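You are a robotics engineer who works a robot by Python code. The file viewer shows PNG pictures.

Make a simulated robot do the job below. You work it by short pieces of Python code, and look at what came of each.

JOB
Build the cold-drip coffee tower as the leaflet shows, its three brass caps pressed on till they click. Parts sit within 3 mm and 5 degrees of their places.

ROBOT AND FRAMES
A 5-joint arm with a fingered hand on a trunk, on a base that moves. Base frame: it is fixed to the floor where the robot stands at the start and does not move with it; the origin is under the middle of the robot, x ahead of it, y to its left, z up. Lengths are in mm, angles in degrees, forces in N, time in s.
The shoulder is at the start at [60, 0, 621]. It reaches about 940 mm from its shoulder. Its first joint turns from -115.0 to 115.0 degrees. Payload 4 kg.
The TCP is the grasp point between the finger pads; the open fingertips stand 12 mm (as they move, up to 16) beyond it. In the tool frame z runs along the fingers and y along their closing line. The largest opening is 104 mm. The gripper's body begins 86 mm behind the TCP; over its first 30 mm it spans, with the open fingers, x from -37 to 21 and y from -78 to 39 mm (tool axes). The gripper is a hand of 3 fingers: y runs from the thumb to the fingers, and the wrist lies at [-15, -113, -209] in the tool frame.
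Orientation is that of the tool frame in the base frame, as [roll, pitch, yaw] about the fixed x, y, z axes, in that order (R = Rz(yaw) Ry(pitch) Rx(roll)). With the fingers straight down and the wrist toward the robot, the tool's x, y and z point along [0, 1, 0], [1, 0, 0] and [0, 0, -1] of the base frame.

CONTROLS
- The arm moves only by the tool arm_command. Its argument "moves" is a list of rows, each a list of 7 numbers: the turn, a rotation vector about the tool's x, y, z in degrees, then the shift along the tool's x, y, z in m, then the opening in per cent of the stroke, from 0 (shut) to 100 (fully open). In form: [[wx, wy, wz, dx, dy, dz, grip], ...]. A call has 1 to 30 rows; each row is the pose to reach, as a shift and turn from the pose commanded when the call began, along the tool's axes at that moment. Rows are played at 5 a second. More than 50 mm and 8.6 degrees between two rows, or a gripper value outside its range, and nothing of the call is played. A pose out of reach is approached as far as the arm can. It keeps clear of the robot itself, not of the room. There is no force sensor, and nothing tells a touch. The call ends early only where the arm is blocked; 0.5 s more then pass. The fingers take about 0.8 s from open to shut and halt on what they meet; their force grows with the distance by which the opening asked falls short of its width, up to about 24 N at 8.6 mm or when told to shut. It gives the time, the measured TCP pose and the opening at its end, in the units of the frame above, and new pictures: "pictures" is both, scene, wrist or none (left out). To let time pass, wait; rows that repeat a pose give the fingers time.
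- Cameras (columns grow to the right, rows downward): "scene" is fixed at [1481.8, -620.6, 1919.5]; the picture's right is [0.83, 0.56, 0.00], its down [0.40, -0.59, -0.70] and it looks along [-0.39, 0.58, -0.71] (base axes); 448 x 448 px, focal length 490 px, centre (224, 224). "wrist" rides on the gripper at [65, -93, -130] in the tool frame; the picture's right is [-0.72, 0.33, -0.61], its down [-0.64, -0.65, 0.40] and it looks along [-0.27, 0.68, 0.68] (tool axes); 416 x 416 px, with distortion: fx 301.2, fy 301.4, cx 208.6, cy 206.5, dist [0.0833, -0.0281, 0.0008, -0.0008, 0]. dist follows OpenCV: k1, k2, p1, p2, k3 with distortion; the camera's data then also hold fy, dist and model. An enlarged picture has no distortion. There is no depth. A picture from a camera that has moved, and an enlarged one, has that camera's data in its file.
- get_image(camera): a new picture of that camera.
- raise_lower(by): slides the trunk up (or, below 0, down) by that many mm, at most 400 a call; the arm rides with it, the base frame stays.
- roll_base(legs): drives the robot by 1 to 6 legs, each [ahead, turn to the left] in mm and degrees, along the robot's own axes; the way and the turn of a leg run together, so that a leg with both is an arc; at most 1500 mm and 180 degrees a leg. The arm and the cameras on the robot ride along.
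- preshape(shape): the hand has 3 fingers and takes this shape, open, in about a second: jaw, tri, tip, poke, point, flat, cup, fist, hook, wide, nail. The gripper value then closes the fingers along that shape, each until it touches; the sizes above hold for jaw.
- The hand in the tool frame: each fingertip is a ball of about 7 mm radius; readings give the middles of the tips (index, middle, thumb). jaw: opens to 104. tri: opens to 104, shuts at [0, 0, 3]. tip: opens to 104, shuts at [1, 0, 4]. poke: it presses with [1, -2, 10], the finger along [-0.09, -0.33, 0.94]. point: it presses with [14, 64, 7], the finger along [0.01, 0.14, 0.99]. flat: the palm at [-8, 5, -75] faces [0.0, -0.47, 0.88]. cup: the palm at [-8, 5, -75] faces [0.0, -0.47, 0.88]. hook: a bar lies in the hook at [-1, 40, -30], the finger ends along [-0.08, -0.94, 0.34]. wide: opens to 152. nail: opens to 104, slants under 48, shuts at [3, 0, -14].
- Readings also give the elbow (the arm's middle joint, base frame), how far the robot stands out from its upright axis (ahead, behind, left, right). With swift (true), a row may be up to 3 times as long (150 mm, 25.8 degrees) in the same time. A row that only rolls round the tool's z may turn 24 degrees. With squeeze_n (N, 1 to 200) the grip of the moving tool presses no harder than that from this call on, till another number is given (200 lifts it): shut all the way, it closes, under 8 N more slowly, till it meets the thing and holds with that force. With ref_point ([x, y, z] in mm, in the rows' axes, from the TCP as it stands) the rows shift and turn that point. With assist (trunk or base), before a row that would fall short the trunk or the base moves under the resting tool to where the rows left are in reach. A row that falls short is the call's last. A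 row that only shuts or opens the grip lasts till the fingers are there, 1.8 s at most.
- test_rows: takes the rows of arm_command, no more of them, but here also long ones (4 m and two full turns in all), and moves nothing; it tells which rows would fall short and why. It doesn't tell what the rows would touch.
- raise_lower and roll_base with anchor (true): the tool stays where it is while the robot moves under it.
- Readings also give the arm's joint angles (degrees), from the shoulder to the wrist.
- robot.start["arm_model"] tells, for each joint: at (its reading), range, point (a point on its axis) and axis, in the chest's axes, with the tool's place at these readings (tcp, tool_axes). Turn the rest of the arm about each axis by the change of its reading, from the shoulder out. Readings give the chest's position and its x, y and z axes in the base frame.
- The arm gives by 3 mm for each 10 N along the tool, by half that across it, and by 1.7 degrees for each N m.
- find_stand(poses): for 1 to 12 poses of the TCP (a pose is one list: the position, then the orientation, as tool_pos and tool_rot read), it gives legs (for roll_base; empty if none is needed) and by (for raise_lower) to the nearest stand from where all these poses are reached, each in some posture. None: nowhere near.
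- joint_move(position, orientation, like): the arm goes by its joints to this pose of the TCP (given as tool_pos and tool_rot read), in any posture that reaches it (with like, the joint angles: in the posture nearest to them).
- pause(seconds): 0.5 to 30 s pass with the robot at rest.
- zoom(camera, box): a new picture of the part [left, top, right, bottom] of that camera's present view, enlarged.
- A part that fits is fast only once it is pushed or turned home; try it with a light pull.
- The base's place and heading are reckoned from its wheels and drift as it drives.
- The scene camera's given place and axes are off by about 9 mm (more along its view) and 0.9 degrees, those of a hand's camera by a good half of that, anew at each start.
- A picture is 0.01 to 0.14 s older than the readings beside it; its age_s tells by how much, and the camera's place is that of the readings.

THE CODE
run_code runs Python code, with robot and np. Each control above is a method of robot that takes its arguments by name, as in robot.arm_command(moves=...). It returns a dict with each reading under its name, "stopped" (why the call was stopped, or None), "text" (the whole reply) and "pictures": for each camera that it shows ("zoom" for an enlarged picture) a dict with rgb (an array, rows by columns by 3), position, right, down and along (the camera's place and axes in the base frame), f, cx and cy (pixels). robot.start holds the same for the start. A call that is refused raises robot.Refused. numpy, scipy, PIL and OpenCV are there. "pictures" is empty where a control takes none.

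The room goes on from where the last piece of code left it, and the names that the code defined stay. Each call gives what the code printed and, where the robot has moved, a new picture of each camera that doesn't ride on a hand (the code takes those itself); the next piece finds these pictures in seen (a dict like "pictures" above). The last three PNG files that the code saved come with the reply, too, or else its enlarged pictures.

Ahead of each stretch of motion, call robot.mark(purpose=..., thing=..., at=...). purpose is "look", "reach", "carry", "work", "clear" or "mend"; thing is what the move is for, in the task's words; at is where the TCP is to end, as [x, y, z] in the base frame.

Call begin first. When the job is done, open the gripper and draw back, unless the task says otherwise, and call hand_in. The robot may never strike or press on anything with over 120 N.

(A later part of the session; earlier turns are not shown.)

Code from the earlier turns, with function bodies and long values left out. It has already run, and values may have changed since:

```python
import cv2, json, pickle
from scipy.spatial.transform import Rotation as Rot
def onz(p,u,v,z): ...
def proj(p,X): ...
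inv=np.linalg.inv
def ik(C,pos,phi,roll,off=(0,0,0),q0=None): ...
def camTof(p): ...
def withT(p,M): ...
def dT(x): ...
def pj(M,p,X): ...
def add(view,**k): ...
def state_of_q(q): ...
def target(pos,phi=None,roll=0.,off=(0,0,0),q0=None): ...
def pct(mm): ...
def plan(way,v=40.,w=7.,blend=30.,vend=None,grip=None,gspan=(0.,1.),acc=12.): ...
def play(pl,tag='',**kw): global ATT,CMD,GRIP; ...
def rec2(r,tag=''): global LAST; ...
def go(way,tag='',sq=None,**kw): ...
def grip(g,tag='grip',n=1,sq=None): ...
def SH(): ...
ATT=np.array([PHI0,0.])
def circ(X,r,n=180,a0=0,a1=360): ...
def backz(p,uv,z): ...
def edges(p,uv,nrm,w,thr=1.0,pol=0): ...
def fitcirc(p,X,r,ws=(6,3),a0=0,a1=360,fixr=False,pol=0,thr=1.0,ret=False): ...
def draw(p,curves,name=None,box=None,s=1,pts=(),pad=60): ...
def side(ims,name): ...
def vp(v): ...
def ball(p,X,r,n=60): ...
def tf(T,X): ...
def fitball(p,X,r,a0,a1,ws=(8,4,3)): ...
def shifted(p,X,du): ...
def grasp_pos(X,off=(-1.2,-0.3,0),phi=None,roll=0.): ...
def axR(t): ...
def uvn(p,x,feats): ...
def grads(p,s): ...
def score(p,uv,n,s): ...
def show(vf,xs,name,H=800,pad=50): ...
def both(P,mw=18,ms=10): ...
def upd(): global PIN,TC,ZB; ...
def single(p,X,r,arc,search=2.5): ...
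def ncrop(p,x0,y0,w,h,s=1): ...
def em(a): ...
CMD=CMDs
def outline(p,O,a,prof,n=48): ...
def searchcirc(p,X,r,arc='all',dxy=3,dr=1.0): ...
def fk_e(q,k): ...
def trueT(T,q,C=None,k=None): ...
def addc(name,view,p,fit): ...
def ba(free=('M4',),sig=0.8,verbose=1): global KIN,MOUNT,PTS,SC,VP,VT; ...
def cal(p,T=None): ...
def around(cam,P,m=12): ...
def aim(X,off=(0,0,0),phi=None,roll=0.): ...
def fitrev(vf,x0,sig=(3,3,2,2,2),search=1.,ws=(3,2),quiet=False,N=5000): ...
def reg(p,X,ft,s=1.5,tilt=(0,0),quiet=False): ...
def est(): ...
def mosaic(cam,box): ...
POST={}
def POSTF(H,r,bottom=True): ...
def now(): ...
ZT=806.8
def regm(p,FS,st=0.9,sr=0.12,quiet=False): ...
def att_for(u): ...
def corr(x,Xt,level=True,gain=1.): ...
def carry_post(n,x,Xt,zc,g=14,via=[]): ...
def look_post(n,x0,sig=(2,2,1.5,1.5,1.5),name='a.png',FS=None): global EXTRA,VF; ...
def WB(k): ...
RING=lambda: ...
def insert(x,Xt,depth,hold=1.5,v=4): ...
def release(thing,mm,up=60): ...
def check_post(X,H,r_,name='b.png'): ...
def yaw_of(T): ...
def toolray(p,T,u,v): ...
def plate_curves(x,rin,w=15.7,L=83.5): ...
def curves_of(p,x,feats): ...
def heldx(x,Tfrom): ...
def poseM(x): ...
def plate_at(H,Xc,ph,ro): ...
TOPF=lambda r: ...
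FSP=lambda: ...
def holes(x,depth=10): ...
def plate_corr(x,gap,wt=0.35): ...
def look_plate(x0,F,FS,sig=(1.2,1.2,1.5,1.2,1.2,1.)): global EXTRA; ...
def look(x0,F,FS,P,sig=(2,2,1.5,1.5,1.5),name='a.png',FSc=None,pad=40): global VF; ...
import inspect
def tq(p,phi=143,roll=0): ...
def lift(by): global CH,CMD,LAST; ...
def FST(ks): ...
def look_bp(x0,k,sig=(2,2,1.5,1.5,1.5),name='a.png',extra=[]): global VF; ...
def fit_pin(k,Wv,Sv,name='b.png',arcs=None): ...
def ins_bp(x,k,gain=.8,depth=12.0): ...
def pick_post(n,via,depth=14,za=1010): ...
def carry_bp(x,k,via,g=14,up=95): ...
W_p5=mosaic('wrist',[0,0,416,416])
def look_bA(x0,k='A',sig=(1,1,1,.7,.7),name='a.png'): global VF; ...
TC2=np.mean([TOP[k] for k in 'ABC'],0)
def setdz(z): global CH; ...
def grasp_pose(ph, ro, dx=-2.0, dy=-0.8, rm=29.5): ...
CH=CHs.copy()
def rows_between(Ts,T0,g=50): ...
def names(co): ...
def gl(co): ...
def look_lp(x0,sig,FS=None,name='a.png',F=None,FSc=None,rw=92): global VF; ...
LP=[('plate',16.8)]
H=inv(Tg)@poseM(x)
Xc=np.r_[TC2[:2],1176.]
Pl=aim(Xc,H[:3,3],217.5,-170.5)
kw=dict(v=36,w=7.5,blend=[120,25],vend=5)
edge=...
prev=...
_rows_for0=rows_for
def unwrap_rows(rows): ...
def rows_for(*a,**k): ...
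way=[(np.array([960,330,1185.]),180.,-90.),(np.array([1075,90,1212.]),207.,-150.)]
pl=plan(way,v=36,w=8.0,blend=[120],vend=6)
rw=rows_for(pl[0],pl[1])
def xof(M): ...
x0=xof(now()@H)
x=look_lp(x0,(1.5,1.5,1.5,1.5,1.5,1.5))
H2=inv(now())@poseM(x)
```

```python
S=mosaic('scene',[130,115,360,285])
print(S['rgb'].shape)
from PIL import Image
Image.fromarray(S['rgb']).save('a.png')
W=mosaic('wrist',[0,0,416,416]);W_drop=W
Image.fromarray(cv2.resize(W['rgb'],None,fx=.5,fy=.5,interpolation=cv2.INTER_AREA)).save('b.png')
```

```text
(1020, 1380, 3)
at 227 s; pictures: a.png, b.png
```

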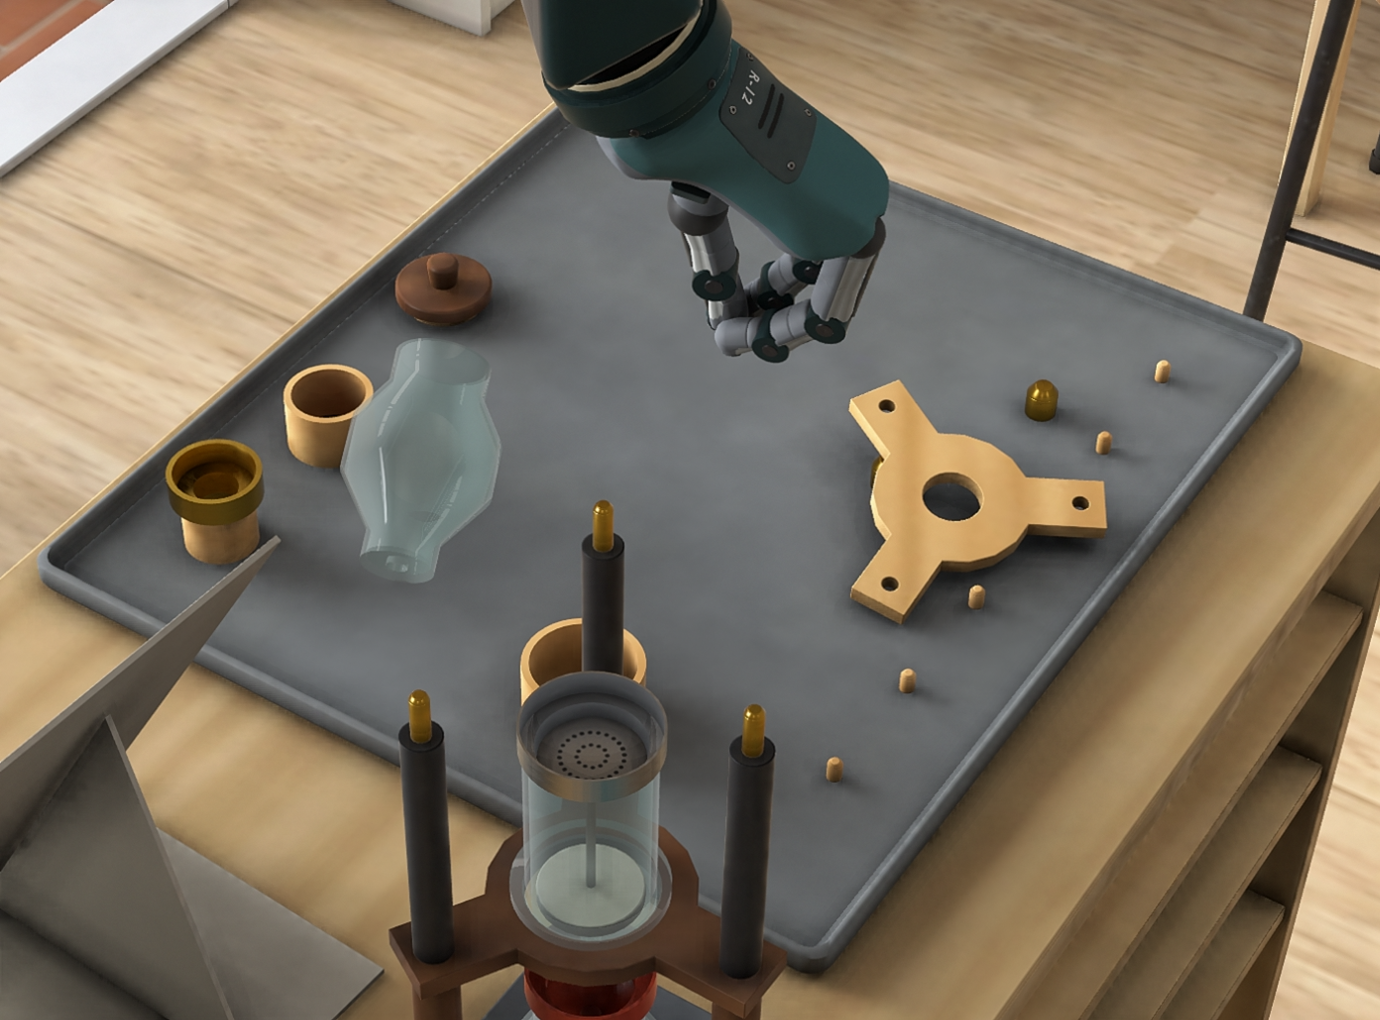

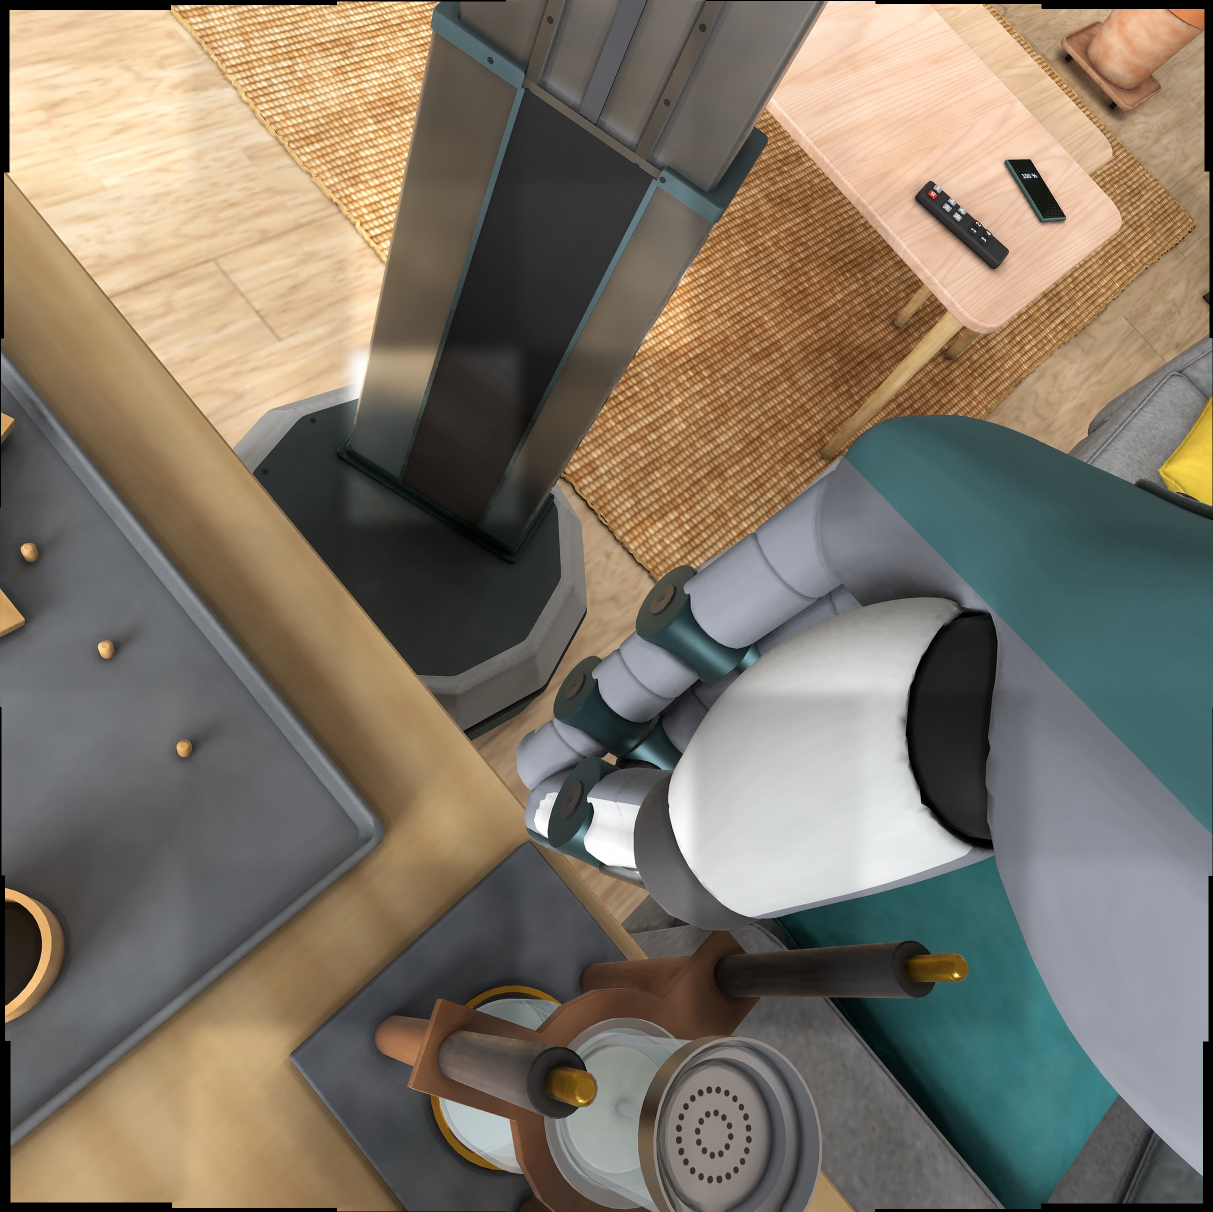

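```python
from scipy.optimize import least_squares
hp=[(1081,503),(887,406),(889,583),(953,497)]
def f_(v):
    M=poseM(v);X=tf(M,np.array([[70*np.cos(a),70*np.sin(a),0] for a in np.radians([0,120,240])]+[[0,0,0]]))
    return (np.array(proj(S,X)).reshape(-1,2)-np.array(hp)).ravel()
print(np.array(proj(S,np.array([[1000,430,830.],[1010,430,830.]]))).shape)
s_=least_squares(f_,[1005,430,832,8,8,33.]);print(s_.x,s_.fun)
Sv=around('scene',[circ(s_.x[:3],95)],6)
xp=fitrev([(Sv,LP)],s_.x,sig=(2,2,2,1,1,1))
M=poseM(xp)
under=lambda X:(M[:3,2]@(tf(M,[0,0,-10])-np.r_[X,0]))/M[2,2]-ZT
print('underside above tray at peg p4',under(POST['p4'][:2]),'cap2',under([965,435]),'arm3 corners',[tf(M,[83.5*np.cos(np.radians(240))-s*15.7*np.sin(np.radians(240)),83.5*np.sin(np.radians(240))+s*15.7*np.cos(np.radians(240)),-10])[2]-ZT for s in (-1,1)])
a=draw(Sv,curves_of(Sv,xp,LP)+[circ(POST['p4'],4)],s=3,pad=40)
Image.fromarray(a).save('a.png')
```

```text
(2, 2)
[995.23 476.08 836.14   7.83   6.64  31.14] [ 0.16  0.24  0.18  0.22  0.19  0.23 -0.54 -0.69]
fit [997.24 476.3  835.53   7.89   6.49  30.89] ['31/240']
underside above tray at peg p4 9.738464853958135 cap2 16.5111975483195 arm3 corners [np.float64(9.045705840075925), np.float64(5.576964104155422)]
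at 227 s; pictures: a.png
```

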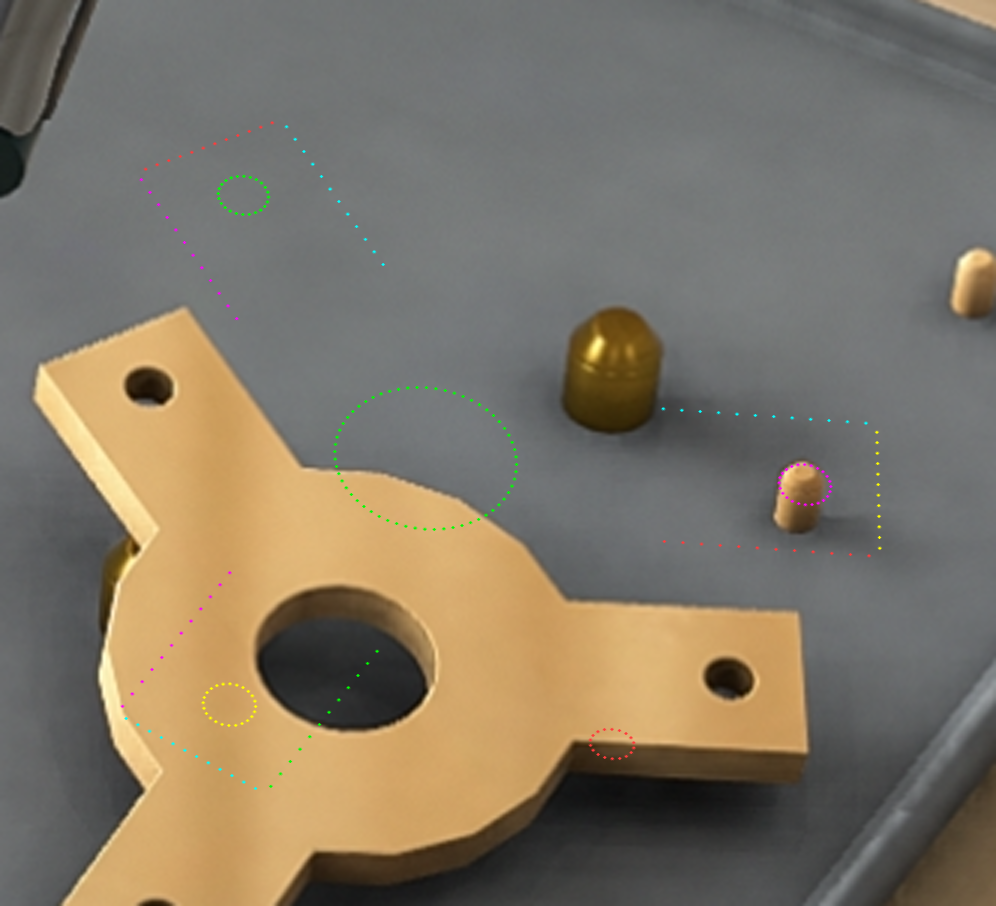

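```python
S_drop=S;Sq=cal(S)
def f_(v):
    M=poseM(v);X=tf(M,np.array([[70*np.cos(a),70*np.sin(a),0] for a in np.radians([0,120,240])]+[[0,0,0]]))
    return (np.array(proj(Sq,X)).reshape(-1,2)-np.array(hp)).ravel()
s_=least_squares(f_,[1005,430,832,8,8,33.]);print(s_.x,s_.fun)
Sv=around('scene',[circ(s_.x[:3],95)],6)
xp=fitrev([(Sv,LP)],s_.x,sig=(2,2,2,1,1,1))
M=poseM(xp)
print('underside above tray at peg p4',under(POST['p4'][:2]),'cap2',under([965,435]),'arm3 corners',[tf(M,[83.5*np.cos(np.radians(240))-s*15.7*np.sin(np.radians(240)),83.5*np.sin(np.radians(240))+s*15.7*np.cos(np.radians(240)),-10])[2]-ZT for s in (-1,1)])
CAPF=[('c',0,9,'near'),('s',1,12,9),('c',22,4.5,'all')]
Wq=cal(W_p5)
c2=onz(Wq,160/.6,555/.6,ZT+22);c3=onz(Wq,528/.6,880/.6,ZT+22);c1=onz(Wq,848/.6,270/.6,ZT+22);print(c1,c2,c3)
a=draw(Sv,curves_of(Sv,xp,LP)+[circ(POST['p4'],4),circ(np.r_[c2[:2],ZT],9),circ(c2,4.5),circ(np.r_[c3[:2],ZT],9),circ(c3,4.5)],s=3,pad=40)
Image.fromarray(a).save('a.png')
```

```text
[1012.51  422.46  833.32    7.36    7.32   33.01] [ 0.16  0.24  0.18  0.22  0.19  0.23 -0.54 -0.69]
fit [1011.83  423.56  832.31    7.5     7.78   33.25] ['195/240']
underside above tray at peg p4 14.372551856995983 cap2 23.28018850538274 arm3 corners [np.float64(6.200638458178446), np.float64(2.198156699540732)]
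[654.68 617.8  828.8 ] [966.76 434.68 828.8 ] [1003.54  537.69  828.8 ]
at 227 s; pictures: a.png
```

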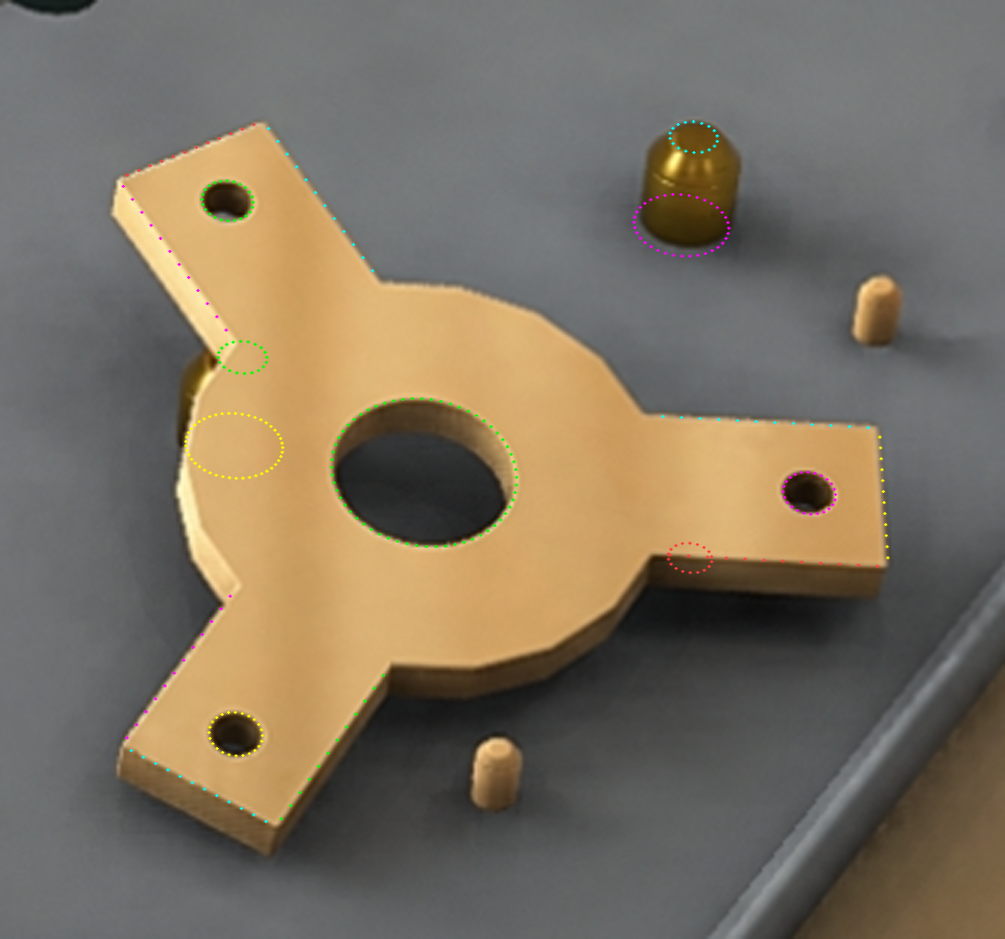

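```python
xp=np.array([1011.0,424.8,830.8,7.5,7.8,33.25]);Mp=poseM(xp)
CHs=CH.copy()
def grasp2(Mp,ph,ro,dx=-2.2,dy=0.5,rm=30.,zt=5.5):
    X=tf(Mp,[-rm,0,-5])
    for i in range(4):
        T,q=target(X,ph,ro,off=(dx,dy,zt));y=Mp[:3,:3].T@T[:3,1];y[2]=0;y/=np.linalg.norm(y);X=tf(Mp,y*rm+[0,0,-5])
    return T,q,np.degrees(np.arctan2(y[1],y[0]))%120
def level_phi(Mp,ro):
    phs=np.arange(120,165,.5);e=[abs((inv(grasp2(Mp,p,ro)[0])@Mp)[1,2]-.03) for p in phs];return phs[int(np.argmin(e))]
Xc=np.r_[TC2[:2],1132.4]
for ro in (0,-5,-8,-12,-16,-20,-25,-30,-35):
    CH=CHs.copy();ph=level_phi(Mp,ro);T_,q_,ga=grasp2(Mp,ph,ro);H_=inv(T_)@Mp
    best=[]
    for r2s in (np.arange(-171.5,-140,.5),np.arange(171.5,140,-.5)):
        res=[]
        for r2 in r2s:
            try:
                tt=min([(plate_at(H_,Xc,p2,r2)[:2]+(p2,)) for p2 in (215,217,219,221)]);res.append((r2,)+tt)
            except Exception as e: pass
        res=np.array(res);best.append(np.round(res[np.argmin(res[:,1])],1))
    print(ro,'phi',ph,'gap angle',round(ga,1),'u',np.round(H_[:3,2],2),np.round(q_),best)
CH=CHs.copy()
```

```text
0 phi 133.5 gap angle 25.1 u [ 0.13  0.03 -0.99] [ 24.  86. 103. -56.   0.] [array([-168.5,    0.2,   18.5,  219. ]), array([171.5,  12.6,  31.7, 217. ])]
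-5 phi 134.0 gap angle 29.8 u [ 0.08  0.03 -1.  ] [ 23.  86. 103. -55.  -5.] [array([-171.5,    1. ,   15.9,  219. ]), array([171.5,   9.6,  27.2, 217. ])]
-8 phi 134.0 gap angle 32.6 u [ 0.04  0.03 -1.  ] [ 23.  86. 103. -55.  -8.] [array([-171.5,    2.8,   13.1,  219. ]), array([171.5,   7.9,  24.4, 219. ])]
-12 phi 134.0 gap angle 36.4 u [ 0.    0.03 -1.  ] [ 22.  86. 103. -55. -12.] [array([-171.5,    5.2,    9.3,  219. ]), array([171.5,   5.4,  20.8, 219. ])]
-16 phi 134.0 gap angle 40.2 u [-0.04  0.03 -1.  ] [ 21.  86. 103. -55. -16.] [array([-171.5,    7.7,    5.6,  219. ]), array([171.5,   3. ,  17.2, 219. ])]
-20 phi 134.0 gap angle 43.9 u [-0.08  0.03 -1.  ] [ 21.  86. 103. -55. -20.] [array([-171.5,   10.1,    1.8,  217. ]), array([171.5,   0.5,  13.5, 219. ])]
-25 phi 134.0 gap angle 48.6 u [-0.14  0.03 -0.99] [ 20.  86. 103. -56. -25.] [array([-171.5,   13.1,   -3. ,  217. ]), array([167.5,   0.2,  11.6, 219. ])]
-30 phi 133.0 gap angle 53.1 u [-0.2   0.03 -0.98] [ 19.  87. 103. -57. -30.] [array([-171.5,   16.6,   -7.3,  217. ]), array([162.5,   0.7,  10.5, 221. ])]
-35 phi 132.5 gap angle 57.6 u [-0.25  0.03 -0.97] [ 19.  87. 103. -58. -35.] [array([-171.5,   19.8,  -11.7,  217. ]), array([157.5,   0.2,   9.4, 221. ])]
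at 227 s; pictures: none, as the robot has not moved
```

```python
SB=cal(mosaic('scene',[220,200,448,448]))
im=SB['rgb'].copy()
def polyd(im,pic,X,col,cl=False):
    U=np.array(proj(pic,np.array(X,float))).reshape(-1,2);cv2.polylines(im,[np.round(U).astype(np.int32)],cl,col,1)
bx_,by_,bh_=LAST['robot x, y, heading']
for z_,col in ((0,(255,0,0)),(200,(0,255,0))):
    polyd(im,SB,circ([bx_,by_,z_],286),col,True);polyd(im,SB,circ([bx_,by_,z_],326),col,True)
for x_ in (1150,1200): polyd(im,SB,[[x_,-600,0],[x_,750,0]],(0,0,255))
for y_ in (0,-100,-200): polyd(im,SB,[[1150,y_,0],[1600,y_,0]],(255,255,0))
Image.fromarray(cv2.resize(im,None,fx=.75,fy=.75,interpolation=cv2.INTER_AREA)).save('a.png')
Wd=cal(W_drop);im=Wd['rgb'].copy()
for z_,col in ((0,(255,0,0)),(200,(0,255,0))):
    polyd(im,Wd,circ([bx_,by_,z_],286),col,True);polyd(im,Wd,circ([bx_,by_,z_],326),col,True)
for y_ in (0,-100,-200): polyd(im,Wd,[[x_,y_,0] for x_ in range(1200,1900,50)],(255,255,0))
for x_ in (1900,2100): polyd(im,Wd,[[x_,y_,0] for y_ in range(0,900,50)],(0,0,255))
Image.fromarray(cv2.resize(cv2.dilate(im,np.ones((2,2),np.uint8)),None,fx=.55,fy=.55,interpolation=cv2.INTER_AREA)).save('b.png')
```

```text
at 227 s; pictures: a.png, b.png
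```

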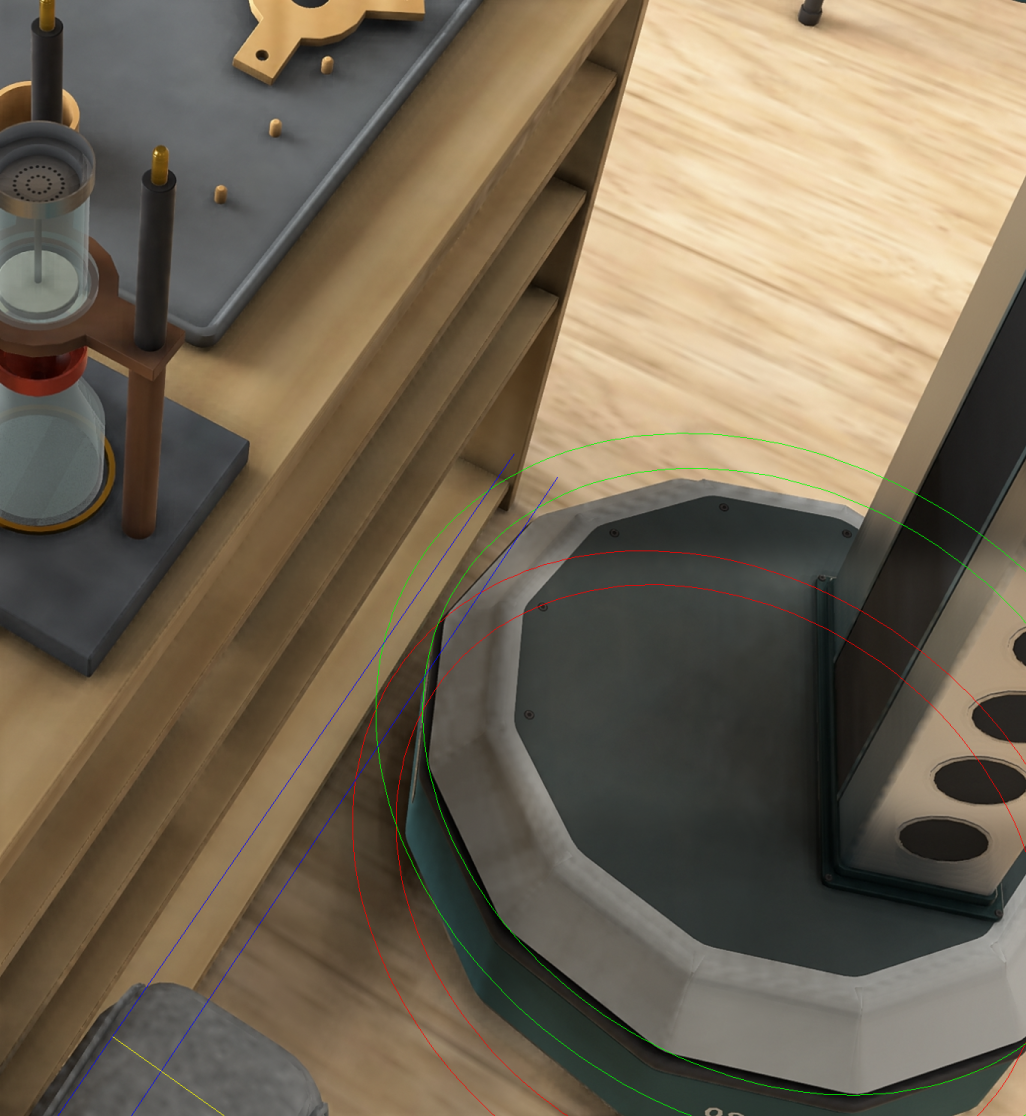

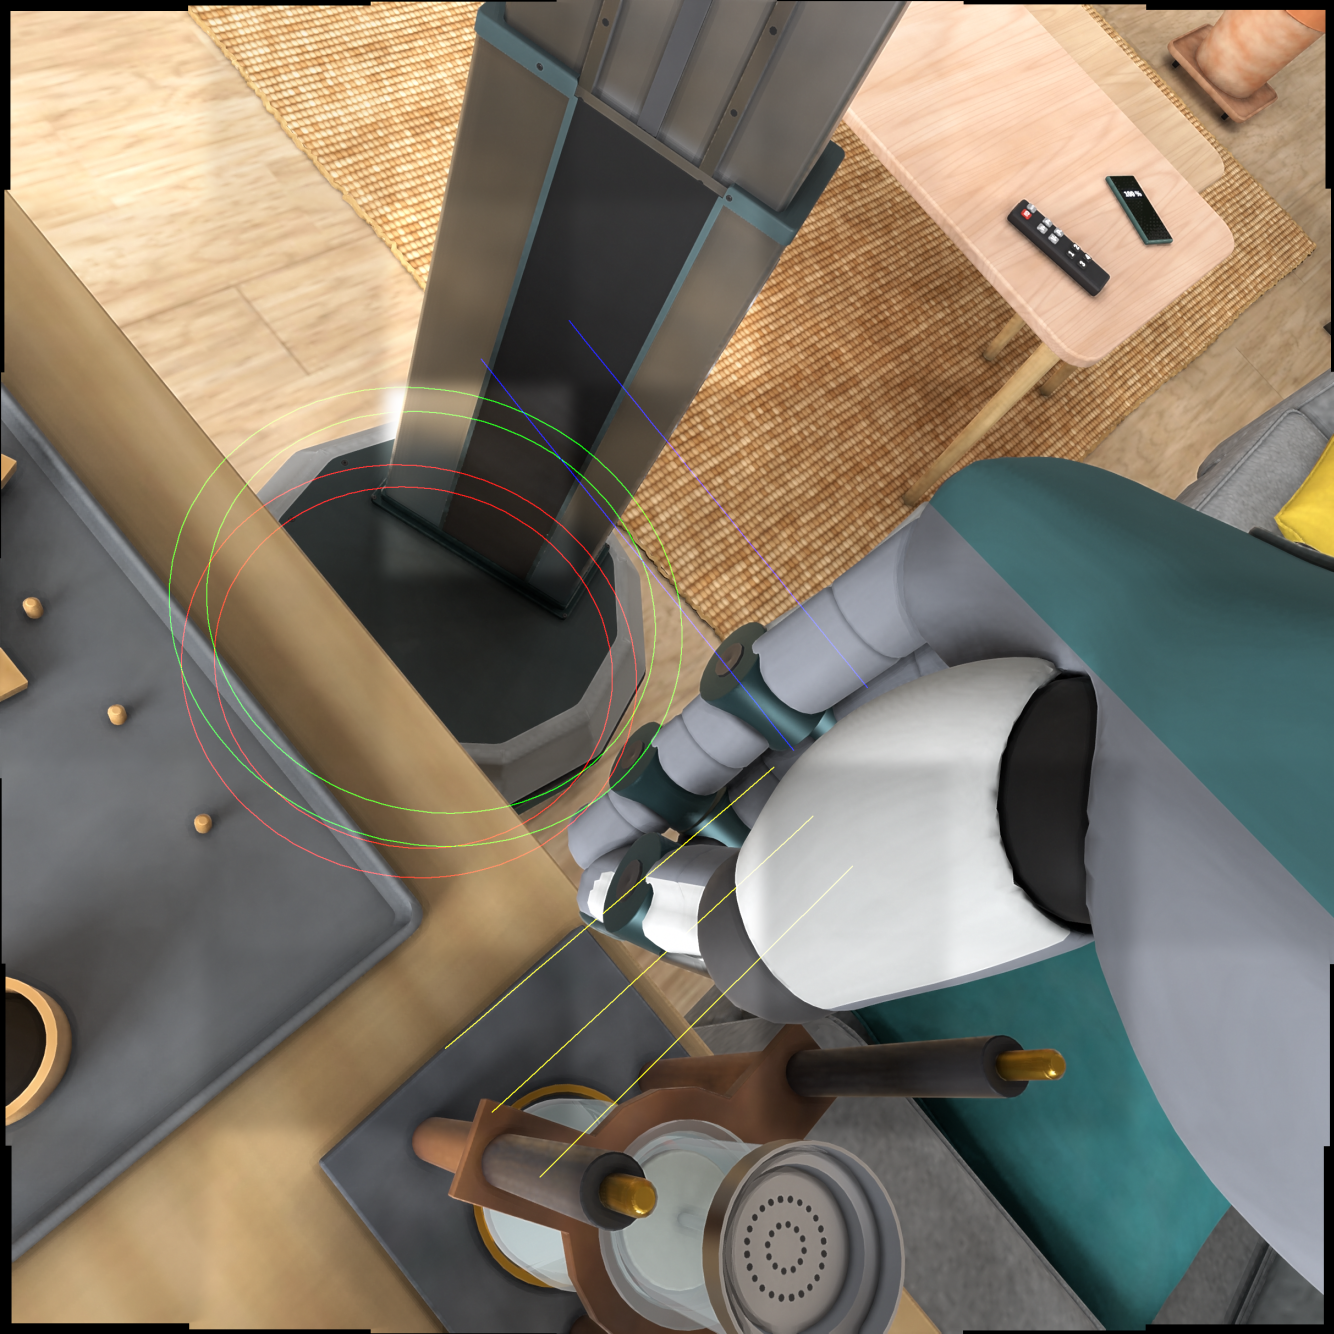

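```python
def grasp3(Mp,ph,ro,dx=-2.2,dy=0.3,rm=30.,zt=5.0,dep=5.5):
    X=tf(Mp,[-rm,0,-dep])
    for i in range(4):
        T,q=target(X,ph,ro,off=(dx,dy,zt));y=Mp[:3,:3].T@T[:3,1];y[2]=0;y/=np.linalg.norm(y);X=tf(Mp,y*rm+[0,0,-dep])
    return aim(X,(dx,dy,zt),ph,ro),T
G,T_=grasp3(Mp,133.,-23.);H_=inv(T_)@Mp;print(G,H_[:3,2],H_[:3,3])
nrm=Mp[:3,2]
way=[(np.array([1010,300,1130.]),170.,-85.),(G+nrm*110,133.,-23.),(G+nrm*30,133.,-23.)]
kw=dict(v=42,w=8.,blend=[90,40],vend=5,grip=pct(40),gspan=(.1,.6))
pl=plan(way,**kw);print(len(pl[0]))
print([np.round(T__[:3,3]).tolist() for T__ in pl[0]])
print(robot.test_rows(moves=rows_for(pl[0][:30],pl[1][:30]))['text'])
```

```text
[984.29 412.34 830.68] [-0.12  0.04 -0.99] [ -3.03 -29.42  -1.79]
28
[[1073.0, 95.0, 1210.0], [1070.0, 105.0, 1206.0], [1066.0, 119.0, 1201.0], [1061.0, 136.0, 1194.0], [1056.0, 152.0, 1188.0], [1051.0, 168.0, 1181.0], [1046.0, 185.0, 1175.0], [1041.0, 201.0, 1169.0], [1036.0, 217.0, 1162.0], [1031.0, 233.0, 1156.0], [1026.0, 248.0, 1148.0], [1022.0, 262.0, 1139.0], [1019.0, 276.0, 1130.0], [1015.0, 289.0, 1119.0], [1012.0, 301.0, 1107.0], [1010.0, 313.0, 1093.0], [1008.0, 324.0, 1079.0], [1006.0, 334.0, 1063.0], [1005.0, 343.0, 1046.0], [1004.0, 352.0, 1028.0], [1003.0, 361.0, 1011.0], [1002.0, 370.0, 993.0], [1001.0, 379.0, 976.0], [1000.0, 388.0, 956.0], [997.0, 399.0, 924.0], [993.0, 404.0, 892.0], [990.0, 407.0, 870.0], [988.0, 408.0, 860.0]]
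every row is in reach
fingertips at the last pose, as now bent (base frame): [[986.0, 401.0, 855.0], [983.0, 417.0, 861.0], [990.0, 409.0, 858.0]]
at 227 s; pictures: scene
```

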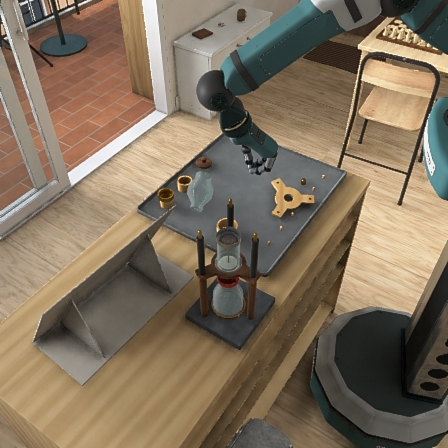

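```python
robot.mark(purpose='mend',thing='light plate',at=list(G))
r=play(pl,'to plate')
x=look_lp(xp,(2,2,2,1,1,1.));print(x)
print(now()[:3,3],LAST['tool_pos'])
```

```text
to plate t 232.8 cmd [988.35 408.44 860.15] err [-0.35  0.06  1.15] rerr [-0.08  0.24 -0.09] gap 40.5 q [ 19.9  82.2 108.3 -57.6 -22.8] chest [1503.0, 455.9, 1394.8] 
fit [1009.38  425.66  830.34    7.76    8.41   33.09] ['68/240', '79/240']
in tool [ -0.52 -30.31  29.06]
[1009.38  425.66  830.34    7.76    8.41   33.09]
[987.79 408.07 861.77] [988.0, 408.5, 861.3]
at 233 s; pictures: scene, a.png
```

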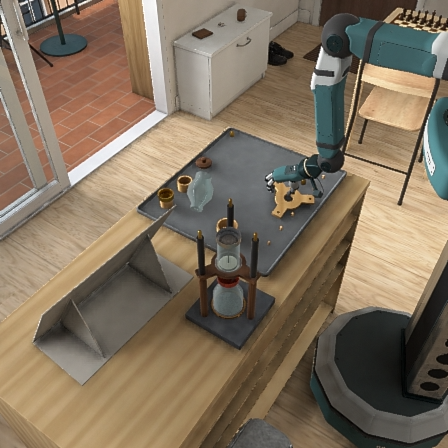

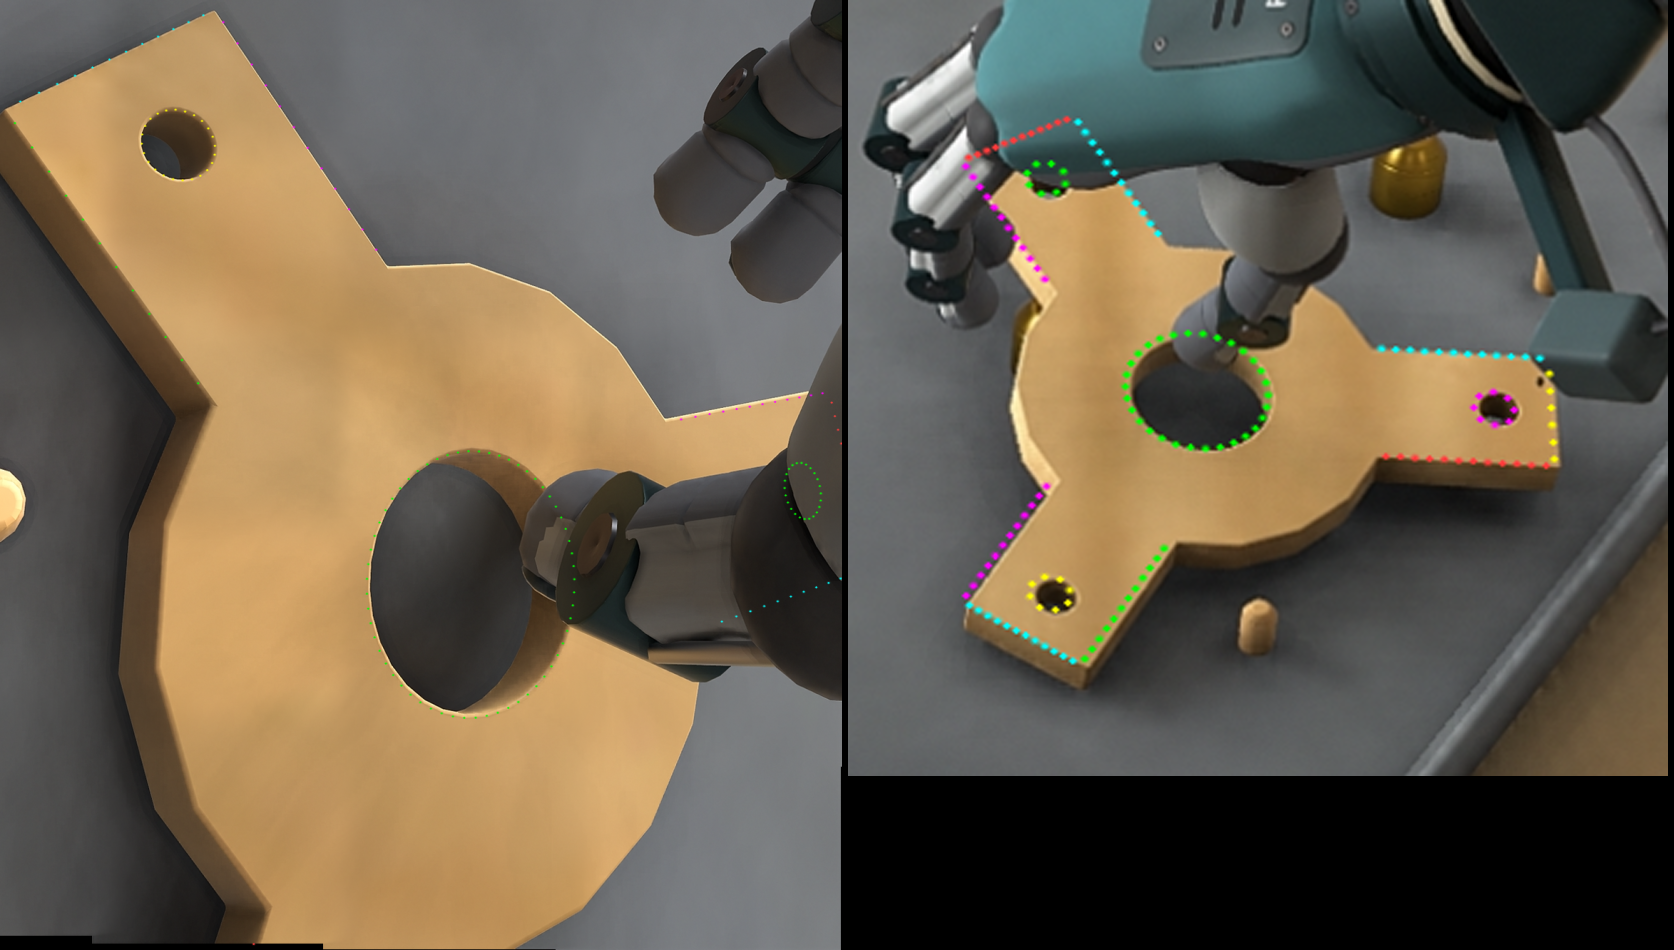

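```python
xw=fitrev([(VF[0],LP)],x,sig=(1,1,1,.4,.4,.6));Tn=now();print(tf(inv(Tn),xw[:3]))
d=xw[:3]-tf(Tn,[-2.8,-29.6,-1.6]);print(d)
P0=CMD[:3,3].copy();dl=d-nrm*(d@nrm)
r=go([(P0+dl+nrm*(d@nrm)*.35,*ATT),(P0+d,*ATT)],'down',v=9,blend=3,vend=3)
x=look_lp(xw,(1,1,1,.4,.4,.6));print(x)
xw=fitrev([(VF[0],LP)],x,sig=(1,1,1,.4,.4,.6));print('wrist only',tf(inv(now()),xw[:3]))
```

```text
fit [1008.81  425.6   830.45    7.99    8.26   33.41] ['102/240']
[ -0.66 -29.75  29.07]
[ -5.89   4.88 -29.77]
down t 233.9 cmd [982.46 413.32 830.37] err [-1.56 -0.82  0.83] rerr [-0.01  0.06  0.1 ] gap 40.5 q [ 20.5  87.2 102.2 -56.5 -22.9] chest [1502.7, 456.0, 1394.8] 
fit [1008.66  425.35  830.89    7.93    8.     33.38] ['92/240', '36/240']
in tool [ -3.25 -30.12  -2.32]
[1008.66  425.35  830.89    7.93    8.     33.38]
fit [1008.66  425.33  830.88    7.98    7.94   33.34] ['92/240']
wrist only [ -3.23 -30.12  -2.32]
at 234 s; pictures: scene, a.png
```

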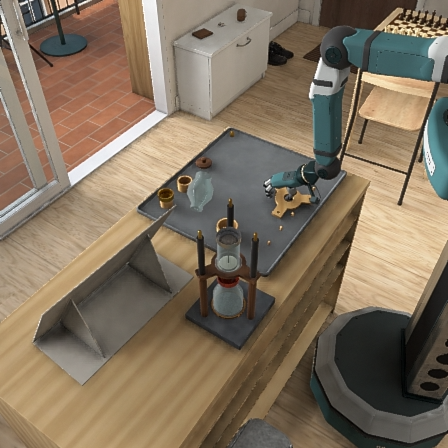

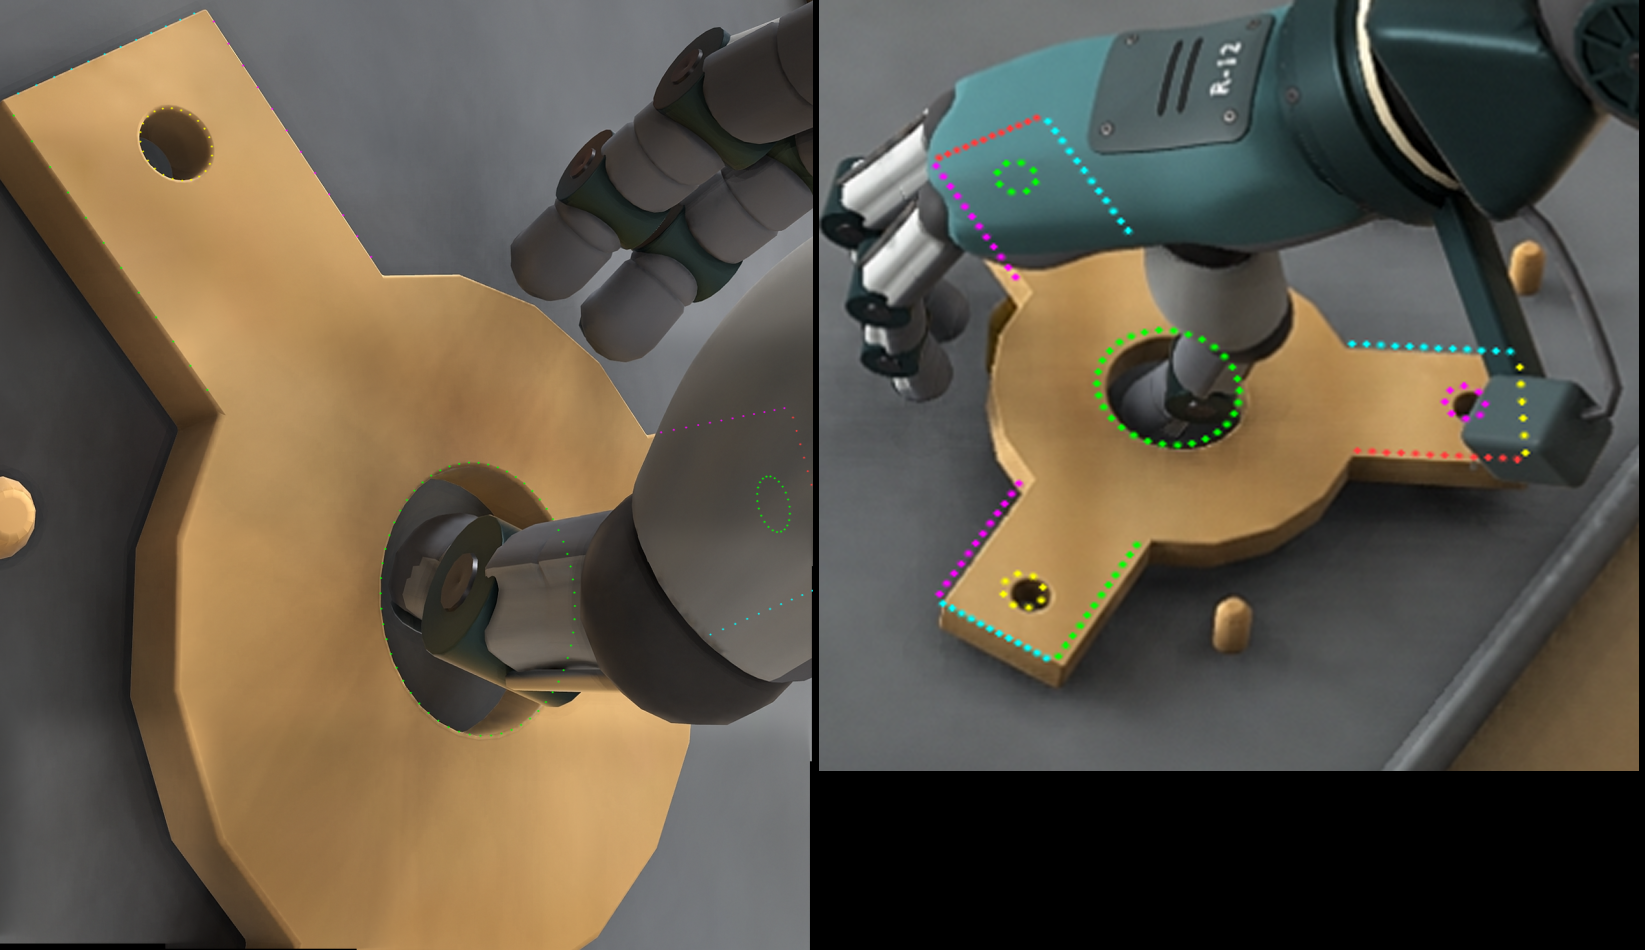

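```python
r=grip(0,sq=18)
x=look_lp(xw,(1,1,1,1,1,1),name='b.png',FSc=[('c',0,16.8,(-20,20))]);Tg=now();H=inv(Tg)@poseM(x);print(H[:3,2],H[:3,3])
assert 18<LAST['finger_gap']<27
P0=CMD[:3,3].copy()
r=go([(P0+[0,0,25],*ATT)],'lift',v=9,vend=5);print(LAST['fingertips'])
x=look_lp(xof(now()@H),(1,1,1,1.5,1.5,1),FSc=[('c',0,16.8,(-20,20))]);Tg=now();H2=inv(Tg)@poseM(x);print(H2[:3,2],H2[:3,3],np.degrees(Rot.from_matrix(H[:3,:3].T@H2[:3,:3]).as_rotvec()))
```

```text
grip t 235.2 cmd [982.46 413.32 830.37] err [-1.46 -0.92  1.23] rerr [-0.01  0.06  0.1 ] gap 23.7 q [ 20.5  87.2 102.2 -56.5 -22.9] chest [1502.9, 455.9, 1394.8] 
tips [[7.0, 15.6, 3.8], [-11.2, 17.7, 3.6], [-0.3, -22.5, 2.5]]
fit [1008.93  425.09  830.45    7.91    7.85   32.71] ['90/240', '13/24']
in tool [ -2.8  -30.34  -1.87]
[-0.11  0.05 -0.99] [ -2.8  -30.34  -1.87]
lift t 236.3 cmd [982.46 413.32 855.37] err [-1.56 -0.32 -1.67] rerr [ 0.08  0.09 -0.01] gap 19.8 q [ 20.5  83.2 106.4 -56.7 -23. ] chest [1502.8, 456.1, 1394.7] 
[[6.8, 14.7, 2.6], [-11.2, 14.9, 4.1], [0.0, -20.2, 3.1]]
fit [1008.96  425.05  853.73    6.15    8.43   32.48] ['88/240', '10/24']
in tool [ -2.56 -30.02  -1.66]
[-0.14  0.03 -0.99] [ -2.56 -30.02  -1.66] [-1.23  1.45 -0.39]
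at 236 s; pictures: scene, b.png, a.png
```

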